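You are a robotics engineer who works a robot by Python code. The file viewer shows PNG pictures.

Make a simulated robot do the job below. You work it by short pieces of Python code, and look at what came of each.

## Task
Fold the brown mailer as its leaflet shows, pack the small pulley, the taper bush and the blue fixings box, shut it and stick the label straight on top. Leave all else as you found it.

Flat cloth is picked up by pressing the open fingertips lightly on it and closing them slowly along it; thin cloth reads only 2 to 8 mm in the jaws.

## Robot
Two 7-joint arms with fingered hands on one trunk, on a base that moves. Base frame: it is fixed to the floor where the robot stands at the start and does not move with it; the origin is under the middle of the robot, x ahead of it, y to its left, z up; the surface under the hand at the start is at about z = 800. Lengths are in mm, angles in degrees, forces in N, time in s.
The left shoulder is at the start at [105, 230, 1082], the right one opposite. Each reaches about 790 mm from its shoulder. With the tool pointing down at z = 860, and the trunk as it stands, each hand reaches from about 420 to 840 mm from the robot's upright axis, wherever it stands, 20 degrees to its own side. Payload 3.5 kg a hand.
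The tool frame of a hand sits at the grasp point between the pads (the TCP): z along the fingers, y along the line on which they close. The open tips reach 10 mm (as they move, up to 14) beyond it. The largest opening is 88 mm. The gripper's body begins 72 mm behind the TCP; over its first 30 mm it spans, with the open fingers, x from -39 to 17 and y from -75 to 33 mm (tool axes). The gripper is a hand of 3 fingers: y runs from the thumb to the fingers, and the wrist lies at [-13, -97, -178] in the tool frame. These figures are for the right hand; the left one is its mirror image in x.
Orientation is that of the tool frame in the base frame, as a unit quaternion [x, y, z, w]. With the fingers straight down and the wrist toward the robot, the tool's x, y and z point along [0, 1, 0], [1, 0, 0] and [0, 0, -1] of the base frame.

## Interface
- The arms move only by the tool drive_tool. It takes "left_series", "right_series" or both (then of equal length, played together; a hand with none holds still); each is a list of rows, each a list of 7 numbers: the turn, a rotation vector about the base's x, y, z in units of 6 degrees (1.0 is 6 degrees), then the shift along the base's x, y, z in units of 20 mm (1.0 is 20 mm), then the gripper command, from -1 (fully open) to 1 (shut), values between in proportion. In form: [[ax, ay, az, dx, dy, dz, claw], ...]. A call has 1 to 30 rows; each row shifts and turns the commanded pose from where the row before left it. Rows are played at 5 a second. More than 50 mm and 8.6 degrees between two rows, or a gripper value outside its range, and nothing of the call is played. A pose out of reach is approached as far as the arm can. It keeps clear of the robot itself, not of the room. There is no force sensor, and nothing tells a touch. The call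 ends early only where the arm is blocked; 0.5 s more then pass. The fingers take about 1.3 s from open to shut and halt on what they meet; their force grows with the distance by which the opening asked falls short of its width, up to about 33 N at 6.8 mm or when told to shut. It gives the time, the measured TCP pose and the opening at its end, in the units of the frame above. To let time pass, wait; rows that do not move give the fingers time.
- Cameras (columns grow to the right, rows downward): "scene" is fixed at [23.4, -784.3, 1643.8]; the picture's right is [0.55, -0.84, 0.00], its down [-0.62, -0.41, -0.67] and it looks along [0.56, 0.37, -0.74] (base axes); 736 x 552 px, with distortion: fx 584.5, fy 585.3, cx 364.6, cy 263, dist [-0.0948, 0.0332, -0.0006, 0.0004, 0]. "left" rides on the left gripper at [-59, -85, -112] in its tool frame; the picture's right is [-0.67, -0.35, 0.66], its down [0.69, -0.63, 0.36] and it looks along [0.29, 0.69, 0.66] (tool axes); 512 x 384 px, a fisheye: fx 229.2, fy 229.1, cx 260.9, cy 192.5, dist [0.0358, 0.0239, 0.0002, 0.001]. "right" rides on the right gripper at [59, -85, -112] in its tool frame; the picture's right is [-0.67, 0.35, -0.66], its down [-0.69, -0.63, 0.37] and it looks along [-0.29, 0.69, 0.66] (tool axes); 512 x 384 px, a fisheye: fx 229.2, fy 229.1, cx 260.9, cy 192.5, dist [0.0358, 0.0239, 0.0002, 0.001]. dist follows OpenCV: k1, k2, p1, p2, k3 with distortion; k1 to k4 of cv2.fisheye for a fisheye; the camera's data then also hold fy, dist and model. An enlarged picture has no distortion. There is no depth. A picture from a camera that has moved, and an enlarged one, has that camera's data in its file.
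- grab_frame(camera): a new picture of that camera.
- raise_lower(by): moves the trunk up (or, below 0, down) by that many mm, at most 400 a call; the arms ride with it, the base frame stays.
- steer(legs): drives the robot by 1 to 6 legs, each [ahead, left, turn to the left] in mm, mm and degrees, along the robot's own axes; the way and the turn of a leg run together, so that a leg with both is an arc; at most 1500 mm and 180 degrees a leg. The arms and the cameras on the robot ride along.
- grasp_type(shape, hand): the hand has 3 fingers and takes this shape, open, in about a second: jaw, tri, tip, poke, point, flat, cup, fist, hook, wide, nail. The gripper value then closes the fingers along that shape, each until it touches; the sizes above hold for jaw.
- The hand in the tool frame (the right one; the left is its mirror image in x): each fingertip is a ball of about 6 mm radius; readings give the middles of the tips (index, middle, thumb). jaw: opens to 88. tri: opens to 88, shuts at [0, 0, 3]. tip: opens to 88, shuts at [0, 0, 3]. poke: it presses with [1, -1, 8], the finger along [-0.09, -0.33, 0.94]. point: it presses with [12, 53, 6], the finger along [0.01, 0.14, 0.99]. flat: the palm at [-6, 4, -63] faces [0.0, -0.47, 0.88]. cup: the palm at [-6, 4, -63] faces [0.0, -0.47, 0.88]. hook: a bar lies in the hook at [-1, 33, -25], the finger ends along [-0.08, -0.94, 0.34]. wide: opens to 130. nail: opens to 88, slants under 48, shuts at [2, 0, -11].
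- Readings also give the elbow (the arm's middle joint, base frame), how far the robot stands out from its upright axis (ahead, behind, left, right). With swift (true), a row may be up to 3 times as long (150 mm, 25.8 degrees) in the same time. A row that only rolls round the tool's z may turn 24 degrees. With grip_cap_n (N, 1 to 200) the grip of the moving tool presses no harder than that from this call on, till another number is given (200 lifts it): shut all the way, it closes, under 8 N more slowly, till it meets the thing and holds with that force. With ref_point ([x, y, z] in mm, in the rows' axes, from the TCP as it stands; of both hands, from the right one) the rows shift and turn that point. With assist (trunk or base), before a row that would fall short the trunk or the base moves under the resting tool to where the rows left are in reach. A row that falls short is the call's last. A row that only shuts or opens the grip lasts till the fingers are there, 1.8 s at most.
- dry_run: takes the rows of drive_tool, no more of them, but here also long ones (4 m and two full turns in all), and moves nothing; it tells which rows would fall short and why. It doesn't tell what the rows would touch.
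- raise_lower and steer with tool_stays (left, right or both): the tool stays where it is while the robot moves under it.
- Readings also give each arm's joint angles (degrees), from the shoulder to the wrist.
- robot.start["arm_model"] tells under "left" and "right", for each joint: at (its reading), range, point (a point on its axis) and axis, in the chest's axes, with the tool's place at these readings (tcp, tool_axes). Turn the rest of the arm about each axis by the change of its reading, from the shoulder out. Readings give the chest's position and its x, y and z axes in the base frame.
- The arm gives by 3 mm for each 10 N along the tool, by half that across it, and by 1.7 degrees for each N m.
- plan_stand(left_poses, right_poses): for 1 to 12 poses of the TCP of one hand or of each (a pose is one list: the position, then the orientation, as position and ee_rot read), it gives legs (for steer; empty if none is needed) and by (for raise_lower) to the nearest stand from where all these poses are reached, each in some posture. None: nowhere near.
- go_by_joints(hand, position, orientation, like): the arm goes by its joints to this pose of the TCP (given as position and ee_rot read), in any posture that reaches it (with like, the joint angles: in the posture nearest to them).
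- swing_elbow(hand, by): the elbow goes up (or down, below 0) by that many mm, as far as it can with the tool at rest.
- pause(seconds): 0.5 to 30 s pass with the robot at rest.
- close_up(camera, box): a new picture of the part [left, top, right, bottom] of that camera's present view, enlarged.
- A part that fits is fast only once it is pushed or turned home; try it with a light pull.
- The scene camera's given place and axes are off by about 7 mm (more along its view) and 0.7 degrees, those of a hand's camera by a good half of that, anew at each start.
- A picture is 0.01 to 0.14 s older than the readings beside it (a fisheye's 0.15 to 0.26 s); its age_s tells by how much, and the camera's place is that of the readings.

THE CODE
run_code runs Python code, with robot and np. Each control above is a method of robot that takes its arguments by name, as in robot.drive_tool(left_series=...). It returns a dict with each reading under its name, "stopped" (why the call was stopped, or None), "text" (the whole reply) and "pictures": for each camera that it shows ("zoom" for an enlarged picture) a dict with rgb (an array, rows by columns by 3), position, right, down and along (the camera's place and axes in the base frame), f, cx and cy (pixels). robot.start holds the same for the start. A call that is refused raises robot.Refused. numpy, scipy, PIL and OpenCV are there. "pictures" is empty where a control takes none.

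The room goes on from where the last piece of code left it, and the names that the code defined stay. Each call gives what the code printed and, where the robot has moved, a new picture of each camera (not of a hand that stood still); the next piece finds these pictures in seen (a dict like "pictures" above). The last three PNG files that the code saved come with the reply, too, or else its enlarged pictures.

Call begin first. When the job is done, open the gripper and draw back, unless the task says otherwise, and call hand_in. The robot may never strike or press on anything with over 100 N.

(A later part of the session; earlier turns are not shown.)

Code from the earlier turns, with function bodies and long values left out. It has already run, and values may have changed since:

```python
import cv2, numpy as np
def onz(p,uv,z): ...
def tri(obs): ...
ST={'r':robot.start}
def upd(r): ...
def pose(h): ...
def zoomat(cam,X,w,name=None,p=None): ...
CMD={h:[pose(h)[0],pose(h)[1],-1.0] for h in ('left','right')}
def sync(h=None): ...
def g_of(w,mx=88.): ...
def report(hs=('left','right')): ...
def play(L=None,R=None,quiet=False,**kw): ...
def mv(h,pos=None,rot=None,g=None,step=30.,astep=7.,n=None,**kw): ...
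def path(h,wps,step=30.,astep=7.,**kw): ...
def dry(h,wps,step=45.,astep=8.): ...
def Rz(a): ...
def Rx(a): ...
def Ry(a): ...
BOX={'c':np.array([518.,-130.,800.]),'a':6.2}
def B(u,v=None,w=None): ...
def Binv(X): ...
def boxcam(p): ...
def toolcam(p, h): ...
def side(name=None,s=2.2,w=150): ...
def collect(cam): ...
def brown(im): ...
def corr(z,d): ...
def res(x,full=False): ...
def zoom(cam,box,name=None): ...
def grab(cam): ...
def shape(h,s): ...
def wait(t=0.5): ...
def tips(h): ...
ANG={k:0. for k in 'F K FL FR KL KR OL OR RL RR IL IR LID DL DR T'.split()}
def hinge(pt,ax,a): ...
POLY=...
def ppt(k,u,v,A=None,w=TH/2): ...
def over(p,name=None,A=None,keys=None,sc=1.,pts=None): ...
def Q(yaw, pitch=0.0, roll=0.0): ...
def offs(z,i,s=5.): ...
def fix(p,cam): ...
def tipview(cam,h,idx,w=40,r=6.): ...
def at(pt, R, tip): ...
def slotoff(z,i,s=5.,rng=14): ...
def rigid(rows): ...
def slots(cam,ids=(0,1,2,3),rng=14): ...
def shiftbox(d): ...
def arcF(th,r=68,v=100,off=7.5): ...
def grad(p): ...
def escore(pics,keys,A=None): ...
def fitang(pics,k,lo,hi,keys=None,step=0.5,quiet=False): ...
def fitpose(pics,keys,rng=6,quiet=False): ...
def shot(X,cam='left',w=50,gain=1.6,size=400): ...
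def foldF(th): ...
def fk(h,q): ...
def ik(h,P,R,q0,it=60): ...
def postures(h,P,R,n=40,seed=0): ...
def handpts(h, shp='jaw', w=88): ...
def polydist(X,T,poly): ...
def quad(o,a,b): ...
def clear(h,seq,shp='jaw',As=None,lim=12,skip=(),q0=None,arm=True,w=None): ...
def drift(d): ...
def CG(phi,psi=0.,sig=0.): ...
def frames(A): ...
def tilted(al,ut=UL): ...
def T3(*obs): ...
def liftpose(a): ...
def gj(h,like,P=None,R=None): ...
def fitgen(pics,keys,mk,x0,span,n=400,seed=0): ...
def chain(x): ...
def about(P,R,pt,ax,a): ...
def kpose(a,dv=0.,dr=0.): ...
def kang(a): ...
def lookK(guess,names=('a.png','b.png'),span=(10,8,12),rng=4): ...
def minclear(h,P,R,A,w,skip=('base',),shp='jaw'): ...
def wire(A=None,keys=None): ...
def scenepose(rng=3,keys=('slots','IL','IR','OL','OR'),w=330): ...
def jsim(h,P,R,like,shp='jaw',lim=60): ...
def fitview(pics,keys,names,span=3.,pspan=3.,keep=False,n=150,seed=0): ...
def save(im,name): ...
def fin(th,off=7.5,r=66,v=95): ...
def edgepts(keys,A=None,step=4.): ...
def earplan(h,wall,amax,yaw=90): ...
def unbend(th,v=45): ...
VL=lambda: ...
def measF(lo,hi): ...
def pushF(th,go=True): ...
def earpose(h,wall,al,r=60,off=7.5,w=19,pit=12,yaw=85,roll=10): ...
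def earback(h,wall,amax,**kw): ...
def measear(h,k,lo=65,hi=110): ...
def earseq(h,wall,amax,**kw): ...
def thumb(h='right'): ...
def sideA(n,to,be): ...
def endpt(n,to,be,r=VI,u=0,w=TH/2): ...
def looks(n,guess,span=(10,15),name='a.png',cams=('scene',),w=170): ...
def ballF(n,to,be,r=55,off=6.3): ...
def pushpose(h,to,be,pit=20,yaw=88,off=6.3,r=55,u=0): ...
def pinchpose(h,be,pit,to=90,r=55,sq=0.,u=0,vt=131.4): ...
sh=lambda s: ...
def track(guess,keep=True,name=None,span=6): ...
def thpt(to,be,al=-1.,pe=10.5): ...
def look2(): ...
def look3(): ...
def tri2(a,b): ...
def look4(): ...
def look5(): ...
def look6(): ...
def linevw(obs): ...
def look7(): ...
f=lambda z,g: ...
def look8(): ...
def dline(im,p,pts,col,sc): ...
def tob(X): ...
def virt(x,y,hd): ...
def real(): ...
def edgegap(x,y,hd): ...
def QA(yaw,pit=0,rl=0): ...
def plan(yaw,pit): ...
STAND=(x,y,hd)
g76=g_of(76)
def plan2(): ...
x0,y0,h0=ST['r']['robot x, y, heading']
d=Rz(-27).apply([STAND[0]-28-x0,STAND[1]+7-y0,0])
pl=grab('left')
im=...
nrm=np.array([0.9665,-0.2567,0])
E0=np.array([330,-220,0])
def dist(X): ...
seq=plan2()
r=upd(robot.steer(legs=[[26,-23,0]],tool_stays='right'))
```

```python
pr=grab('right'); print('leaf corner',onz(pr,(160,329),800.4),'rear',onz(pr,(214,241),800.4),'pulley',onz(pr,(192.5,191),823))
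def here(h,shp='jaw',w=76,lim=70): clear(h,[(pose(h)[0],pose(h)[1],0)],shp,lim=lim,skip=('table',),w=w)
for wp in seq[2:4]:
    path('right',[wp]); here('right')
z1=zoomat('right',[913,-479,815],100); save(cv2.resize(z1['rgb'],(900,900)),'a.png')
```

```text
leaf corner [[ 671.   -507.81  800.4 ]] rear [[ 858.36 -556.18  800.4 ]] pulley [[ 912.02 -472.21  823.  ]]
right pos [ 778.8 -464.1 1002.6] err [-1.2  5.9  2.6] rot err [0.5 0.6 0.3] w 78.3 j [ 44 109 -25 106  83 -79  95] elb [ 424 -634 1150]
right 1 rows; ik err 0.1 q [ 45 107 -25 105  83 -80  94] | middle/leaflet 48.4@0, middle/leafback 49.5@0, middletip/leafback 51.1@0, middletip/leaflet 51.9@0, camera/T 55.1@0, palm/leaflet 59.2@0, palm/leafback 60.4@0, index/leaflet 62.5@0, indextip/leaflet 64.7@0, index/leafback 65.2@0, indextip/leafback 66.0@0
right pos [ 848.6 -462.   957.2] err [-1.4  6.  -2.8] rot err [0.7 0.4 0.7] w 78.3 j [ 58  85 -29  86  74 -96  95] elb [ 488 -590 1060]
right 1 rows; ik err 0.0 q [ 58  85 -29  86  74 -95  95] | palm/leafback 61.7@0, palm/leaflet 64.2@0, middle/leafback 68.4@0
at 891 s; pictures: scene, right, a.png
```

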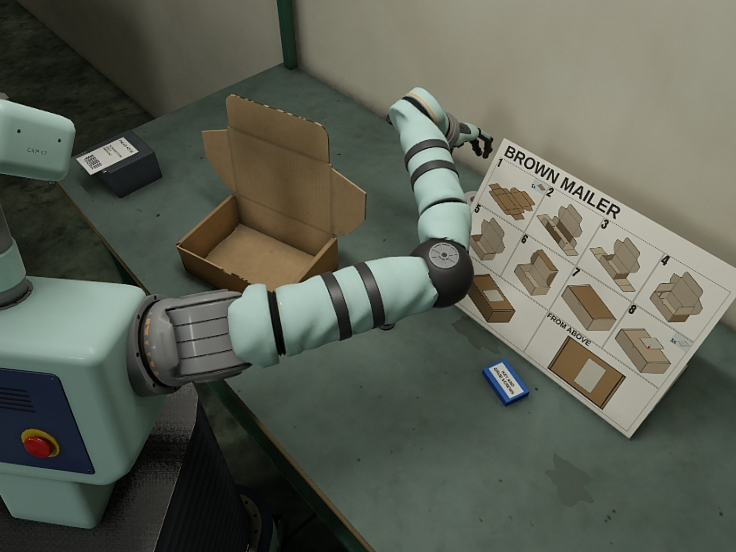

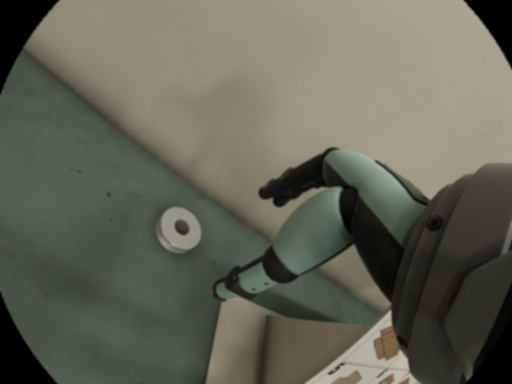

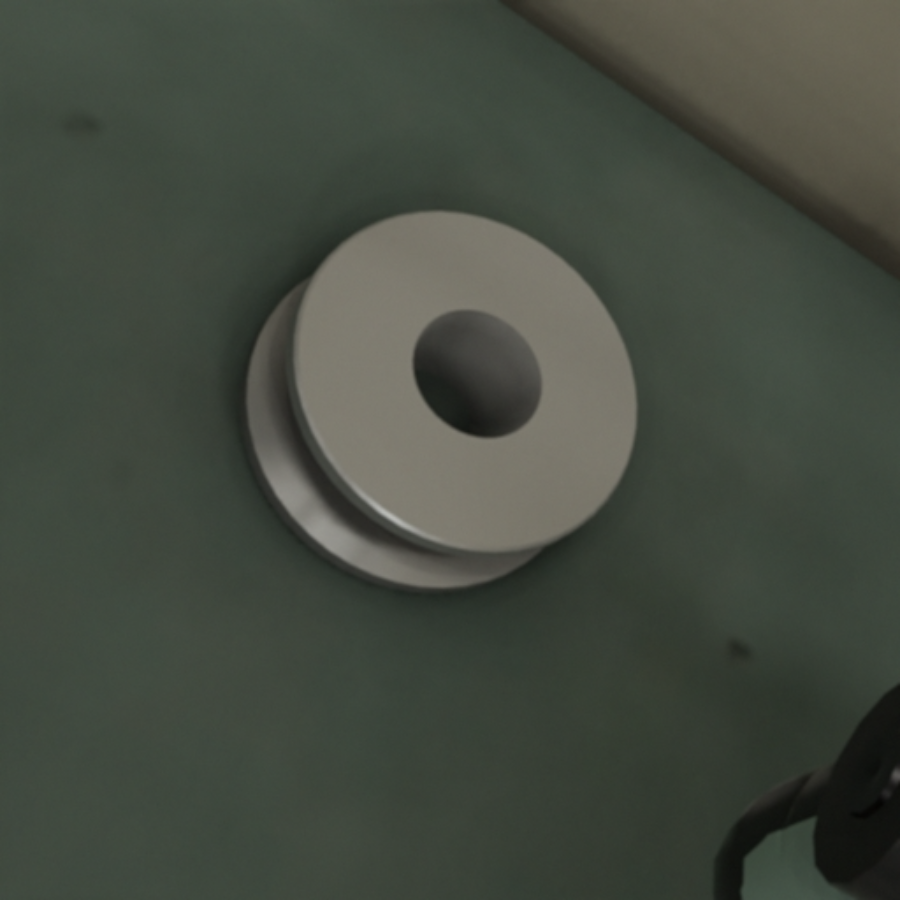

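```python
s_=900/z1['rgb'].shape[1]; ob1=(z1,(478/s_,373/s_)); print(onz(*ob1,823))
path('right',[(seq[4][0]+[1,-3,0],seq[4][1],g76)]); here('right')
z3=zoomat('right',[913,-475,815],130); save(cv2.resize(z3['rgb'],(900,900)),'a.png')
```

```text
[[ 916.11 -471.63  823.  ]]
right pos [ 897.2 -470.9  895.5] err [-1.8  3.1  0.5] rot err [0.7 0.3 0.4] w 78.3 j [ 64  72 -33  64  66 -92  91] elb [ 526 -534 1024]
right 1 rows; ik err 0.0 q [ 65  71 -33  63  65 -92  91] | forearm/DR 54.3@0, forearm/leaflet 62.8@0, wrist/leaflet 63.8@0, wrist/leafback 67.5@0
at 892 s; pictures: scene, right, a.png
```

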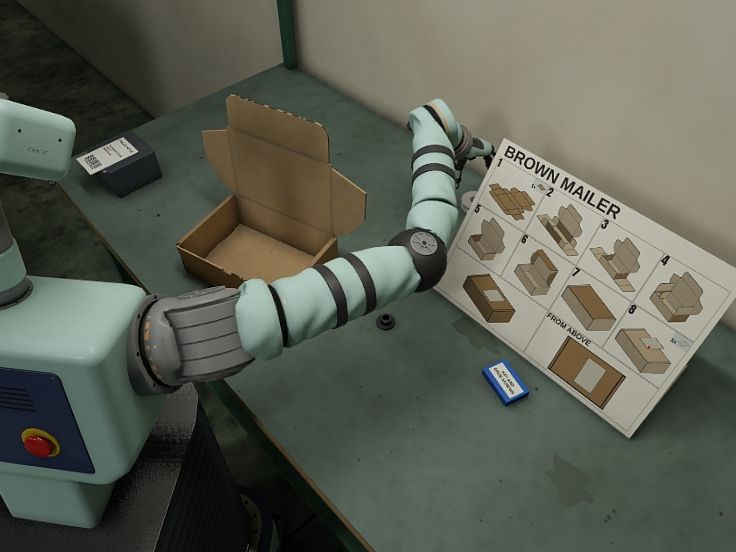

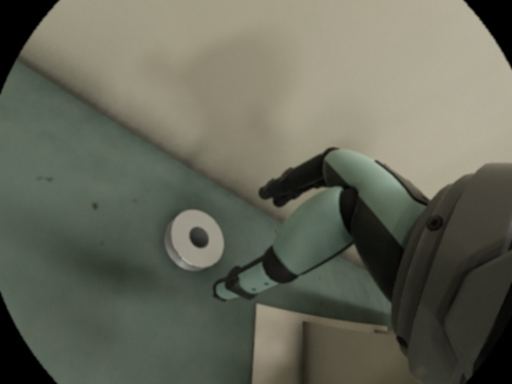

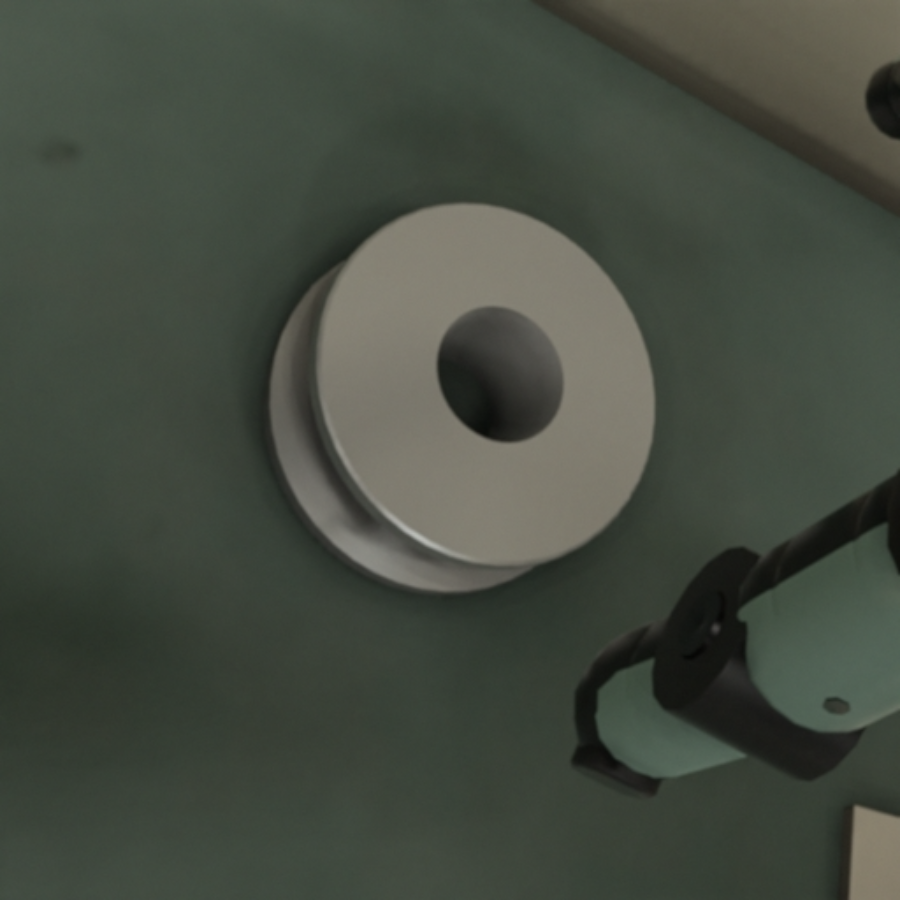

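```python
from scipy.optimize import least_squares
s_=900/z3['rgb'].shape[1]
top=np.array([(318,365),(350,258),(465,203),(600,264),(654,400),(610,520),(510,566),(400,526)])/s_; bot=np.array([(270,410),(297,305),(302,515),(370,573),(450,592)])/s_
def res(x):
    a=np.vstack([onz(z3,u,800.4+x[3]) for u in top]); b=np.vstack([onz(z3,u,801.) for u in bot])
    return np.r_[np.linalg.norm(a[:,:2]-x[:2],axis=1)-x[2],np.linalg.norm(b[:,:2]-x[:2],axis=1)-x[2]]
o=least_squares(res,[913,-475,28,22]); print(o.x,np.round(o.fun,1))
print(onz(z3,(500/s_,374/s_),800.4+o.x[3]), tri([ob1,(z3,(500/s_,374/s_))]))
```

```text
[ 917.99 -473.45   29.04   17.48] [-0.1  0.  -0.1  0.4 -0.2 -0.3  0.3  0.1 -0.4 -0.   0.3  0.1 -0. ]
[[ 917.82 -473.23  817.88]] (array([ 916.81, -471.92,  821.16]), array([0.6, 0.6]))
at 892 s; pictures: none, as the robot has not moved
```

```python
PU=np.array([917.3,-473,813.5]); RU=QA(-35,2); er=np.array([-1.8,3.1,0])
g80=g_of(80)
wps=[(PU-er+[0,0,35],RU,g80),(PU-er+[0,0,4],RU,g80)]; print(dry('right',wps+[(PU-er,RU,g80)]))
path('right',wps[:1],step=20); here('right',w=80)
er=pose('right')[0]-CMD['right'][0]; print(er)
path('right',[(PU-er+[0,0,1],RU,g80)],step=12); here('right',w=80); print(np.round(tips('right'),1))
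z3=zoomat('right',PU,170); save(over(z3,keys=[],sc=1.7,pts=list(tips('right'))+[np.r_[PU[:2],819]]),'a.png')
```

```text
every row is in reach
right fingertips at the last pose, as now bent (base frame): [[954.0, -490.0, 808.0], [948.0, -505.0, 810.0], [881.0, -446.0, 808.0]]
right pos [ 918.5 -471.9  846.9] err [-0.6  4.2 -1.6] rot err [0.6 0.5 0.3] w 81.3 j [ 70  63 -35  44  63 -85  81] elb [ 542 -489 1014]
right 1 rows; ik err 0.2 q [ 71  62 -35  42  63 -84  80] | forearm/DR 33.3@0, forearm/leaflet 49.6@0, wrist/leafback 66.8@0, forearm/leafback 67.0@0
[-0.6  4.2 -1.6]
right pos [ 916.6 -472.4  814.5] err [-1.3  4.8 -1.6] rot err [0.6 0.5 0.3] w 81.3 j [ 68  61 -35  42  61 -81  81] elb [ 542 -490  999]
right 1 rows; ik err 0.2 q [ 68  60 -36  41  61 -80  80] | forearm/DR 31.1@0, forearm/leaflet 43.2@0, wrist/leafback 66.3@0
[[ 955.3 -493.2  812.2]
 [ 948.8 -506.6  812.4]
 [ 878.1 -445.9  810.9]]
at 895 s; pictures: scene, right, a.png
```

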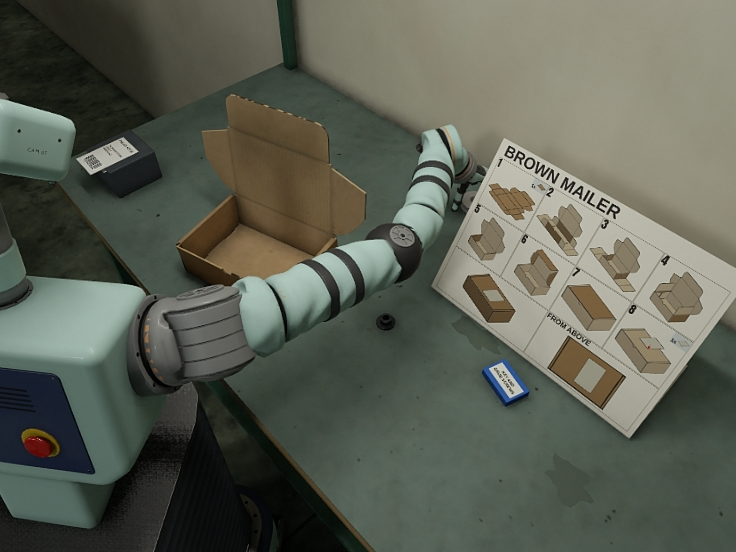

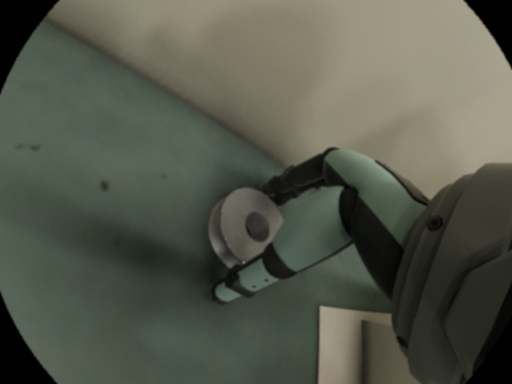

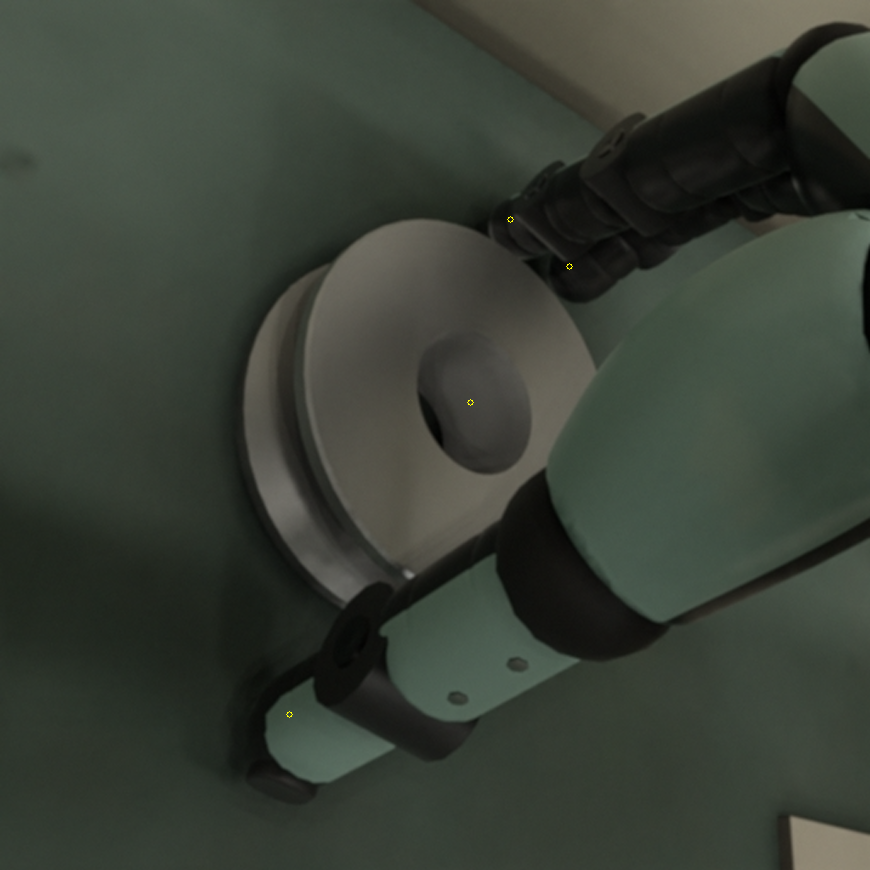

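```python
Pg=CMD['right'][0]+[0,0,-1]
mv('right',Pg,RU,g_of(60),n=2,grip_cap_n=20); mv('right',Pg,RU,g_of(44),n=3); mv('right',Pg,RU,1.,n=1); print(np.round(tips('right'),1))
mv('right',Pg+[0,0,28],RU,1.,n=4); print(np.round(tips('right'),1))
z3=zoomat('right',pose('right')[0],170); save(cv2.resize(z3['rgb'],(800,800)),'a.png')
```

```text
right pos [ 914.3 -472.   814.8] err [-3.6  5.2 -0.3] rot err [0.6 0.5 0.3] w 60.6 j [ 67  61 -35  43  61 -81  82] elb [ 540 -487  998]
right pos [ 914.3 -472.   814.7] err [-3.6  5.2 -0.4] rot err [0.5 0.6 0.2] w 48.3 j [ 67  61 -35  43  61 -81  82] elb [ 540 -487  998]
right pos [ 914.3 -472.   814.7] err [-3.6  5.2 -0.4] rot err [0.5 0.6 0.2] w 47.5 j [ 67  61 -35  43  61 -81  82] elb [ 540 -487  998]
[[ 944.7 -487.3  812.1]
 [ 935.3 -497.8  811.5]
 [ 888.7 -453.8  811. ]]
right pos [ 917.  -471.4  841.9] err [-0.9  5.8 -1.2] rot err [0.6 0.5 0.2] w 47.4 j [ 69  63 -34  44  62 -85  82] elb [ 542 -488 1011]
[[ 947.4 -486.7  839.4]
 [ 938.  -497.2  838.7]
 [ 891.4 -453.2  838.2]]
at 899 s; pictures: scene, right, a.png
```

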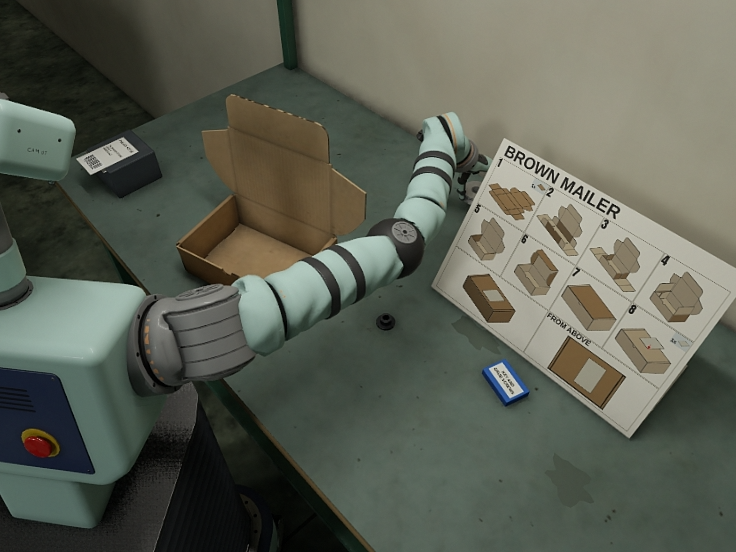

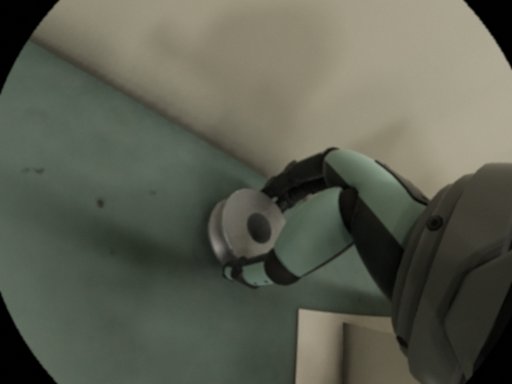

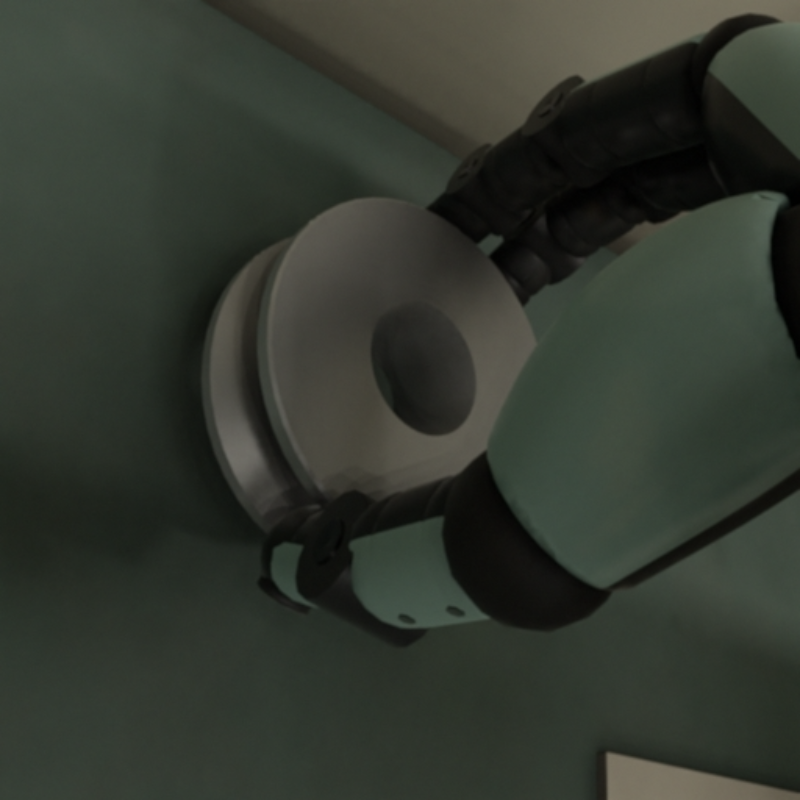

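```python
back=[(seq[4][0]+[0,0,0],seq[4][1],1.)]+[(p,r_,1.) for p,r_,g in (seq[3],seq[2],seq[1])]
path('right',back,step=25); here('right',w=50)
r=upd(robot.steer(legs=[[-26,23,0]],tool_stays='right')); print(r['stopped'],r['robot x, y, heading']); sync('left')
path('right',[(np.array([640,-475,1020.]),QA(-5,10),1.)],step=25)
x0,y0,h0=ST['r']['robot x, y, heading']
d=Rz(-h0).apply([0-x0,-175-y0,0]); print(d)
r=upd(robot.steer(legs=[[float(d[0]),float(d[1]),0],[0,0,2.5-h0]],tool_stays='right')); print(r['stopped'],r['robot x, y, heading']); sync('left'); report()
```

```text
right pos [ 701.  -465.8 1021. ] err [1.  6.2 1. ] rot err [0.6 0.4 0.4] w 46.8 j [ 48 135 -38 123  86 -56  95] elb [ 333 -622 1243]
right 1 rows; ik err 0.1 q [ 47 134 -38 122  86 -56  95] | middletip/leaflet 65.5@0, middle/leaflet 66.4@0, camera/T 68.8@0
None [26.7, -223.4, 27.0]
right pos [ 641.2 -469.7 1022.1] err [1.2 5.3 2.1] rot err [0.9 0.4 0.5] w 47.5 j [ 56 140 -47 124  97 -50  78] elb [ 272 -617 1245]
[-1.99 55.34  0.  ]
None [-2.3, -170.8, 2.8]
left pos [ 425.6   25.4 1008. ] err [0. 0. 0.] rot err [0. 0. 0.] w 40.5 j [  77   75  -35  108  162 -102  -18] elb [ 266  318 1071]
right pos [ 643.4 -461.8 1020.9] err [ 3.4 13.2  0.9] rot err [0.6 0.6 0.8] w 47.2 j [ 77  76 -35 100  90 -95  75] elb [ 309 -638 1072]
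at 911 s; pictures: scene, right, left
```

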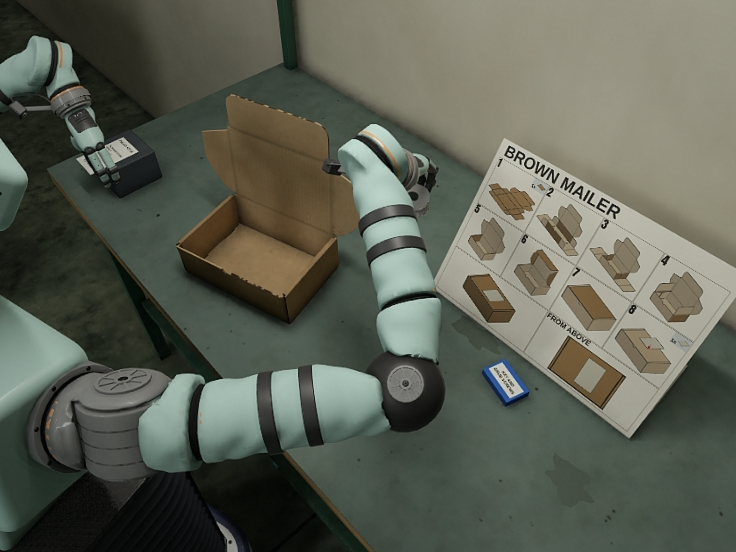

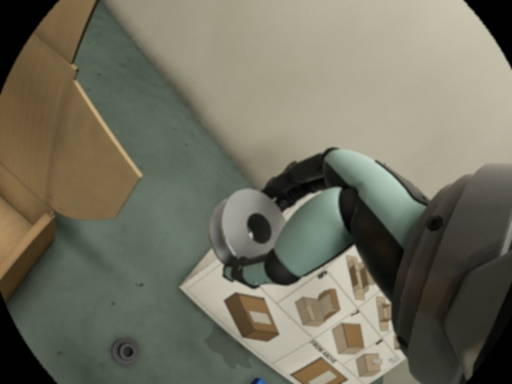

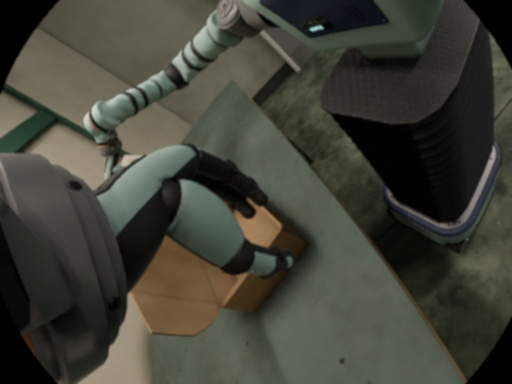

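```python
sync('right'); CMD['right'][2]=1.
path('right',[(np.array([560,-470,1000.]),QA(20,5),1.),(B(-20,-150,170),Q(50,0),1.)],step=30)
pr=grab('right'); A,ims=fitview([pr],['base','F','OL','RL','IL','K','OR','RR'],['F','K'],span=3,pspan=8); save(ims[0],'a.png')
pz=zoomat('scene',B(0,0,40),220); A,ims=fitview([pz],['base','F','OL','IL','RL'],['F'],span=3,pspan=5)
for u,v,yaw in ((26,56,60),(26,56,45),(22,58,70),(22,55,30)):
    Rq=Q(yaw,2); clear('right',[(B(u,v,120),Rq,0),(B(u,v,60),Rq,0),(B(u,v,17),Rq,0)],lim=22,skip=('base','table'),w=66)
```

```text
right pos [ 519.9 -363.2  968.5] err [ 0.1 -1.3 -1.9] rot err [-0.3  0.1  0.2] w 47.2 j [ 67  77 -29 114 119 -86  28] elb [ 291 -653 1050]
view fit: shift [-6.3  5.9 -0.4] turn -3.21 {'F': 85.0, 'K': 89.5} score 660
view fit: shift [ 0.3  0.1 -0.3] turn -0.12 {'F': 85.8} score 432
right 3 rows; ik err 0.2 q [ 70  37 -47  96  85 -76  25] | middle/K 15.3@2, index/IL 15.3@2, middle/IL 15.4@2, index/RL 16.1@1, indextip/IL 16.1@2, middletip/K 16.6@2, middle/LID 17.5@1, indextip/RL 17.5@1, middle/RL 17.5@1, index/KL 17.8@1, middle/KL 18.2@2, indextip/KL 18.6@1, middletip/IL 18.9@2, middletip/LID 20.1@1, middletip/RL 20.1@1, middletip/KL 21.7@1, index/OL 21.7@2, middle/OL 21.8@2
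right 3 rows; ik err 0.2 q [ 72  39 -52 101  74 -78  48] | middle/K 6.7@2, middletip/K 8.6@2, middle/LID 9.0@1, middletip/LID 12.4@1, index/IL 20.7@2, index/K 21.1@2, index/RL 21.4@1, indextip/IL 21.5@2, indextip/K 21.9@2
right 3 rows; ik err 0.4 q [ 70  35 -45  92  93 -78  11] | middle/IL 8.5@2, middle/RL 10.8@1, middle/KL 11.0@2, index/IL 11.1@2, indextip/IL 11.9@2, index/RL 12.0@1, middletip/IL 12.1@2, index/KL 13.4@1, indextip/RL 13.6@1, middletip/RL 13.7@1, indextip/KL 14.2@1, middletip/KL 14.7@1, middle/OL 14.8@2, index/OL 17.4@2, indextip/OL 18.2@2, middletip/OL 18.5@2
right 3 rows; ik err 0.0 q [ 76  39 -58 104  68 -85  73] | middle/K 4.9@2, middle/LID 7.2@1, middletip/K 7.2@2, middletip/LID 11.1@1, index/K 17.6@2, indextip/K 18.4@2, index/LID 20.8@1, indextip/LID 21.8@1
at 913 s; pictures: scene, right, a.png
```

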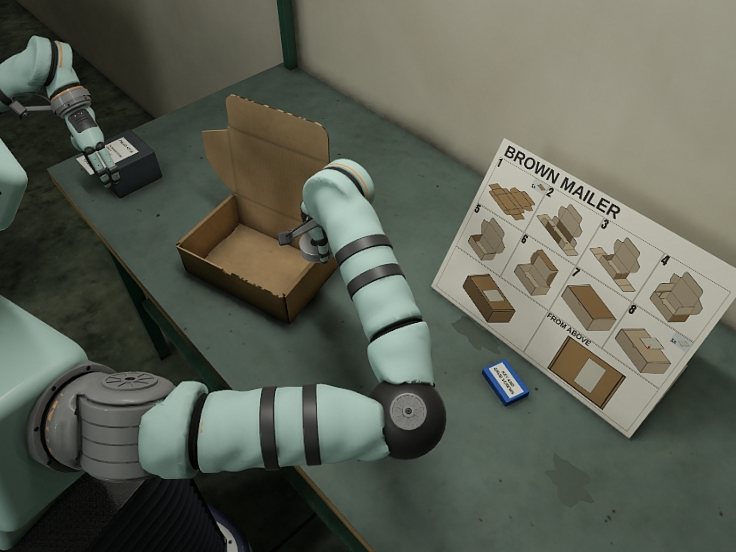

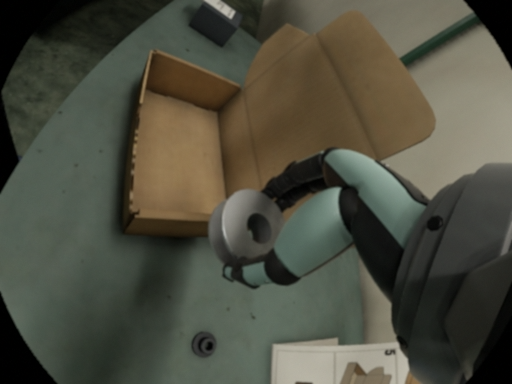

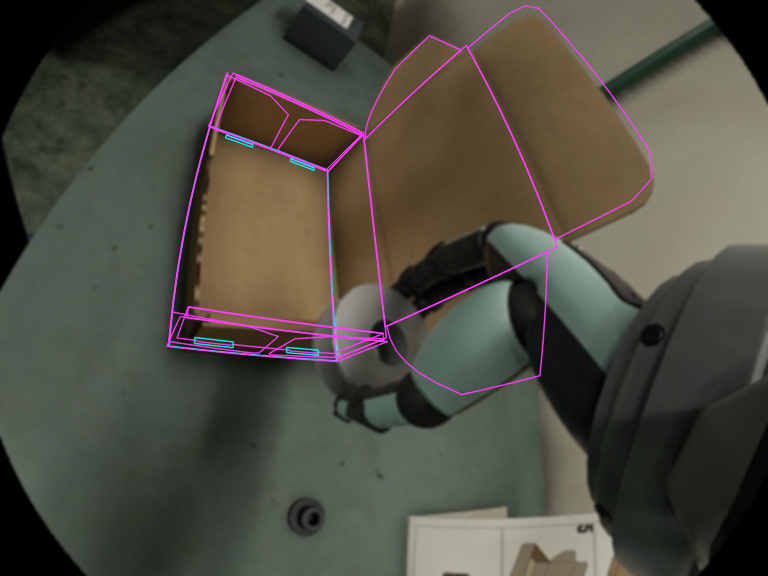

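```python
z1=zoomat('right',B(0,0,40),230); save(over(z1,sc=2.0,keys=['base','F','OL','RL','IL','K','OR','RR']),'a.png')
```

```text
at 913 s; pictures: a.png
```

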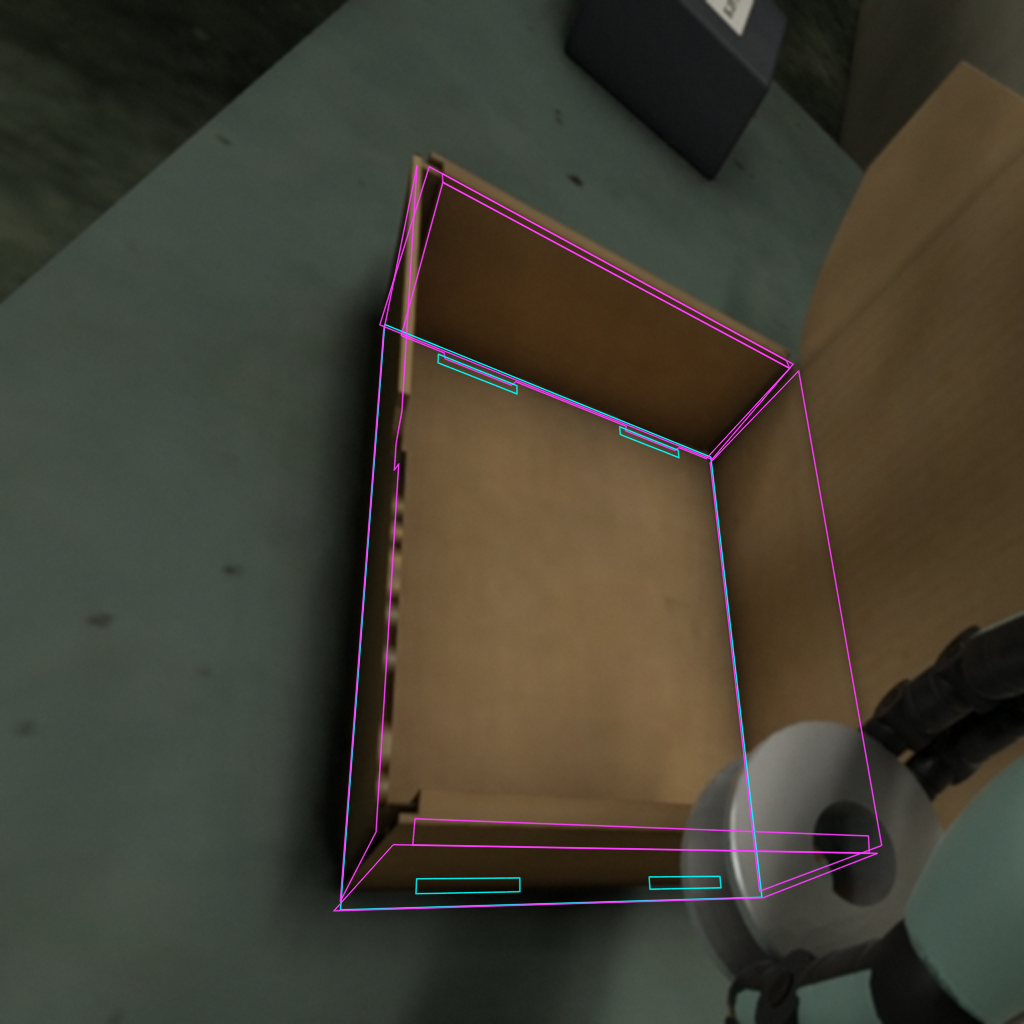

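```python
def bw(p,uv,w,sc=1.): return np.round(Binv(onz(p,(uv[0]/sc,uv[1]/sc),800.4+w)).reshape(3),1)
print(POLY['OL'],POLY['RL'],POLY['F'])
print(bw(z1,(433,153),79,2),bw(z1,(790,353),79,2),bw(z1,(420,791),80,2),bw(z1,(400,821),79,2),bw(z1,(414,156),77,2),bw(z1,(380,805),77,2), bw(z1,(355,888),0,2),bw(z1,(709,455),3,2))
```

```text
[(-80.7, 123.6), (80.7, 123.6), (80.7, 201.3), (-80.7, 201.3)] [(-76.5, 201.3), (76.5, 201.3), (76.5, 207.8), (-76.5, 207.8)] [(-79.2, -120.6), (-157.4, -120.6), (-157.4, -10), (-148, -5), (-148, 5), (-157.4, 10), (-157.4, 120.6), (-79.2, 120.6)]
[-79.4 131.8  79. ] [ 80.4 130.3  79. ] [ -75.4 -110.1   80. ] [ -79.3 -117.8   79. ] [-84.9 127.7  77. ] [ -83.4 -113.3   77. ] [ -75.  -116.5    0. ] [ 78.4 123.6   3. ]
at 913 s; pictures: none, as the robot has not moved
```

```python
drift([0.8,7]); ANG['F']=86.5; ANG['K']=89; RZ=Rz(BOX['a'])
Rq=Q(60,2)
path('right',[(B(0,-40,140),Rq,1.),(B(24,54,115),Rq,1.),(B(24,54,50),Rq,1.),(B(24,54,24),Rq,1.)],step=25); print(Binv(pose('right')[0]))
for w in (19,16):
    mv('right',B(24,54,w),Rq,1.,n=2); print(Binv(pose('right')[0]))
save(np.hstack([shot(B(24,54,10),'right',150,1.6,600),shot(B(24,54,10),'scene',70,1.8,600)]),'a.png')
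```

```text
right pos [ 556.5 -149.1  823.9] err [-0.4  0.3 -0.5] rot err [0.2 0.2 0.2] w 47.2 j [ 71  37 -47  97  86 -77  26] elb [ 375 -492  944]
[23.66 54.36 23.5 ]
right pos [ 557.5 -150.   818.5] err [ 0.6 -0.6 -0.9] rot err [0.2 0.2 0.1] w 47.2 j [ 70  37 -47  96  85 -77  26] elb [ 377 -494  936]
[24.63 53.42 18.1 ]
right pos [ 556.8 -151.3  816.4] err [-0.1 -1.9  0. ] rot err [0.2 0.2 0.1] w 46.8 j [ 70  37 -47  96  85 -77  26] elb [ 375 -494  940]
[23.88 52.15 16.  ]
at 919 s; pictures: scene, right, a.png
```

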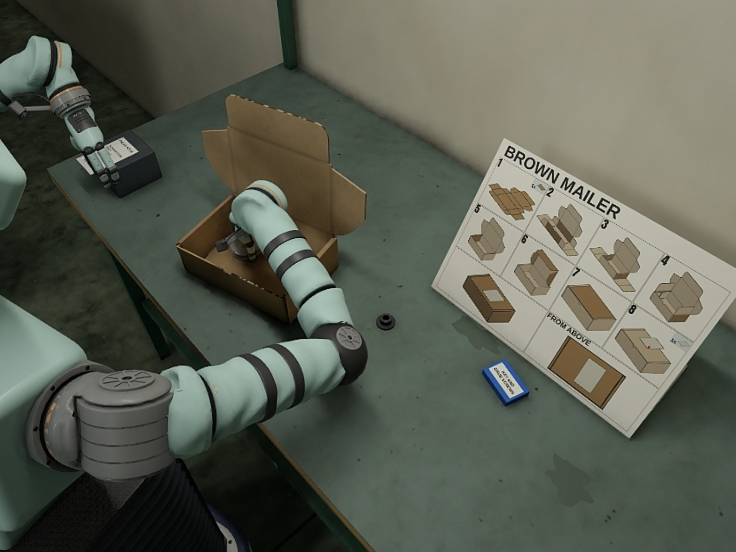

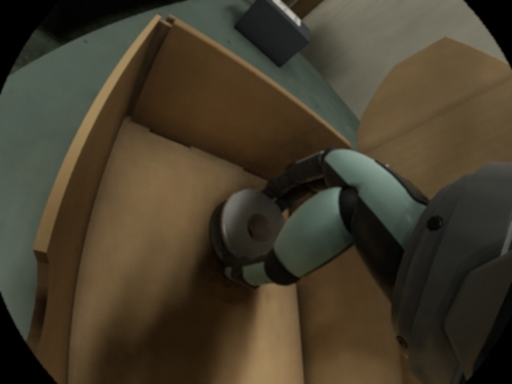

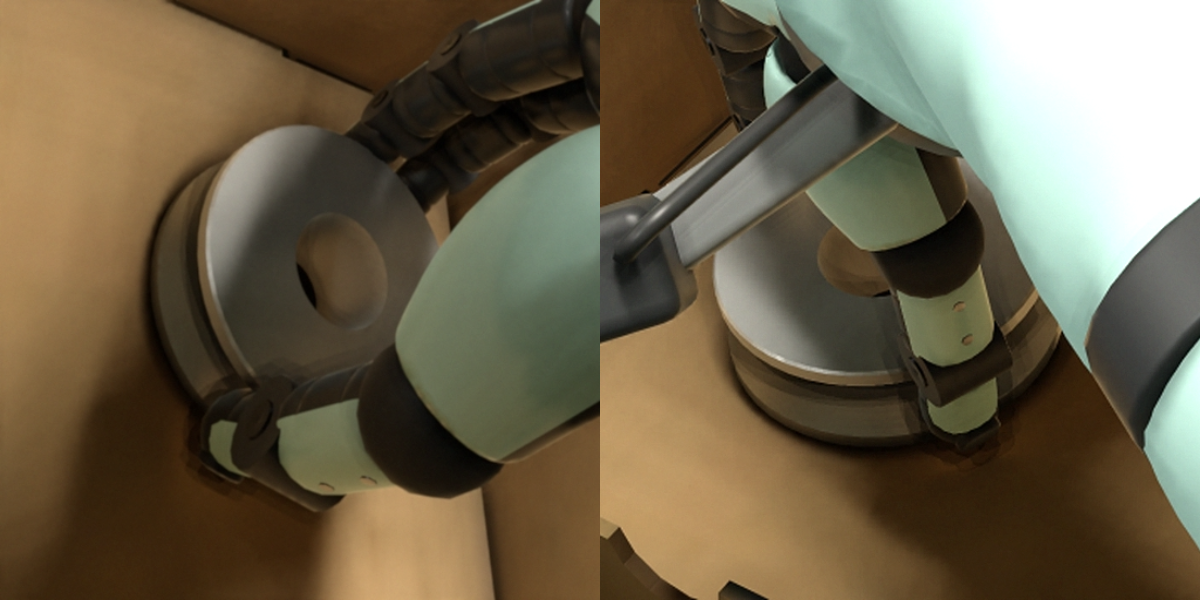

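```python
mv('right',B(24,54,14.5),Rq,1.,n=1)
mv('right',B(24,54,15),Rq,g_of(58),n=3); mv('right',B(24,54,15),Rq,g_of(68),n=2)
path('right',[(B(24,54,60),Rq,g_of(68)),(B(20,45,125),Rq,g_of(68))],step=20)
zp=zoomat('right',B(24,54,10),150); save(zp['rgb'],'b.png')
path('right',[(B(-10,-120,150),Q(50,2),g_of(60)),(np.array([555,-470,920.]),QA(30,2),g_of(60))],step=35)
pr=grab('right'); z1=zoomat('right',[565,-470,808],90); save(np.clip(cv2.resize(z1['rgb'],(900,900))*1.8,0,255).astype(np.uint8),'a.png')
```

```text
right pos [ 556.4 -151.4  815.9] err [-0.5 -2.   1. ] rot err [-0.   0.3  0.1] w 46.6 j [ 70  37 -47  96  85 -77  26] elb [ 381 -493  936]
right pos [ 558.  -150.3  815.1] err [ 1.1 -0.9 -0.3] rot err [ 0.1  0.2 -0. ] w 60.8 j [ 70  37 -47  96  85 -76  25] elb [ 378 -494  938]
right pos [ 558.  -150.2  815.3] err [ 1.1 -0.8 -0.1] rot err [ 0.1  0.2 -0. ] w 68.3 j [ 70  37 -47  96  85 -76  25] elb [ 378 -494  938]
right pos [ 553.6 -161.   924.3] err [ 0.4 -2.4 -1.1] rot err [ 0.1  0.2 -0. ] w 68.4 j [ 82  43 -45 100  99 -86  33] elb [ 398 -503 1004]
right pos [ 553.4 -468.6  916.1] err [-1.6  1.4 -3.9] rot err [0.2 0.2 0.4] w 64.0 j [ 47  87 -21 110 106 -70  28] elb [ 231 -684 1051]
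at 926 s; pictures: scene, right, b.png, a.png
```

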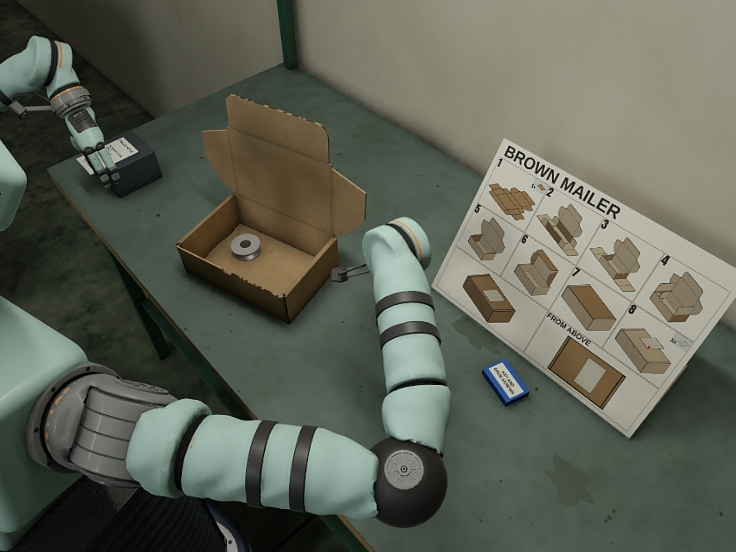

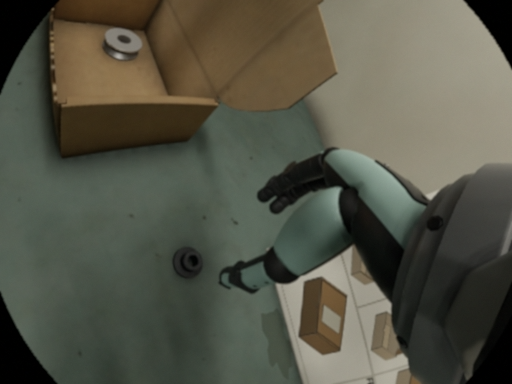

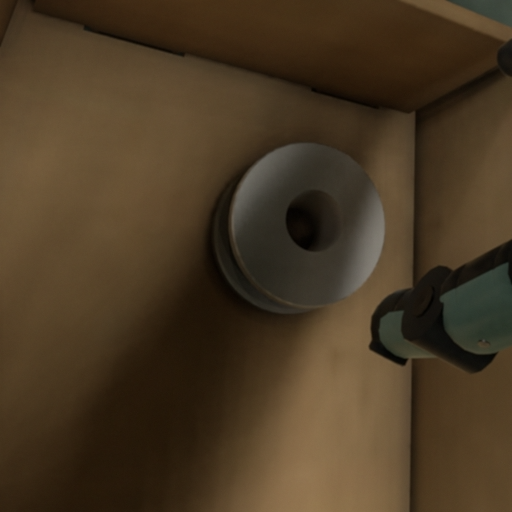

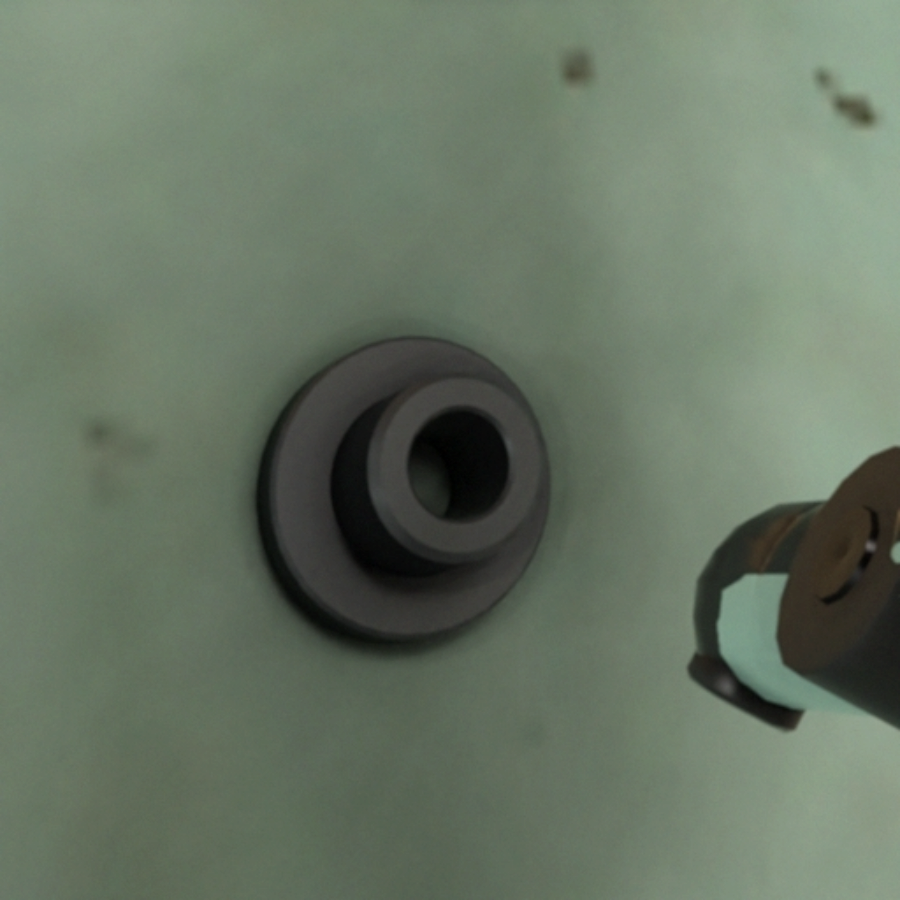

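```python
s_=900/z1['rgb'].shape[1]
ft=np.array([(270,495),(303,388),(415,337),(510,385),(550,485),(510,590),(400,640),(312,596)])/s_; fb=np.array([(257,505),(290,605),(380,648)])/s_
ht=np.array([(368,470),(460,376),(541,465),(460,563),(393,538)])/s_; hb=np.array([(331,490),(352,553),(410,576)])/s_
def rr(P,h,c,R_): return np.linalg.norm(np.vstack([onz(z1,u,800.4+h) for u in P])[:,:2]-c,axis=1)-R_
o=least_squares(lambda x:np.r_[rr(ft,x[3],x[:2],x[2]),rr(fb,0,x[:2],x[2]),rr(ht,x[5],x[:2],x[4]),rr(hb,x[3],x[:2],x[4])],[565,-470,18,4,11,18]); print(np.round(o.x,1),np.round(o.fun,1))
BU=o.x.copy()
for yaw in (45,60,75):
    Rq=Q(yaw,0); clear('right',[(np.r_[BU[:2],900],Rq,0),(np.r_[BU[:2],816],Rq,0),(B(-18,3,120),Rq,0),(B(-18,3,60),Rq,0),(B(-18,3,18),Rq,0)],lim=30,skip=('base','table'),w=44)
```

```text
[ 555.4 -473.4   16.9    4.5   10.2   14.8] [-0.1  0.5  0.1 -0.3  0.1 -0.1 -0.  -0.3 -0.4  0.3  0.3  0.  -0.1  0.1  0.   0.1 -0.2  0.2 -0.2]
right 5 rows; ik err 0.3 q [ 66  47 -49 113  77 -83  52] | thumb/F 28.6@4
right 5 rows; ik err 0.2 q [ 66  47 -47 109  87 -78  30] | 
right 5 rows; ik err 0.3 q [ 66  45 -44 103 100 -80   9] |
at 926 s; pictures: none, as the robot has not moved
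```

```python
Rq=Q(60,0); g44=g_of(44); BP=np.r_[BU[:2],815.5]+Rq.apply([1,0,0])
mv('right',BP+[0,0,45],Rq,g44); er=pose('right')[0]-CMD['right'][0]
z1=zoomat('right',np.r_[BU[:2],808],110); a=over(z1,keys=[],sc=1.3,pts=[np.r_[BU[:2],800.4+BU[5]]])
mv('right',BP-er+[0,0,3],Rq,g44,step=12); print(np.round(tips('right'),1))
z2=zoomat('right',np.r_[BU[:2],808],130); b=over(z2,keys=[],sc=1.3,pts=[np.r_[BU[:2],800.4+BU[5]]]+list(tips('right')))
save(np.clip(np.hstack([a,b])*1.6,0,255).astype(np.uint8),'a.png')
```

```text
right pos [ 554.1 -473.9  855.2] err [-0.4 -1.  -5.3] rot err [ 0.4 -0.1  0.6] w 51.5 j [ 45  75 -21  96 125 -81 -15] elb [ 249 -667  997]
right pos [ 553.6 -474.6  819.8] err [-1.3 -2.6 -4. ] rot err [ 0.6 -0.   0.3] w 44.3 j [ 42  72 -21  94 121 -78 -18] elb [ 248 -668  978]
[[ 561.8 -447.9  817.1]
 [ 574.2 -453.9  816.5]
 [ 540.9 -500.5  817.9]]
at 929 s; pictures: scene, right, a.png
```

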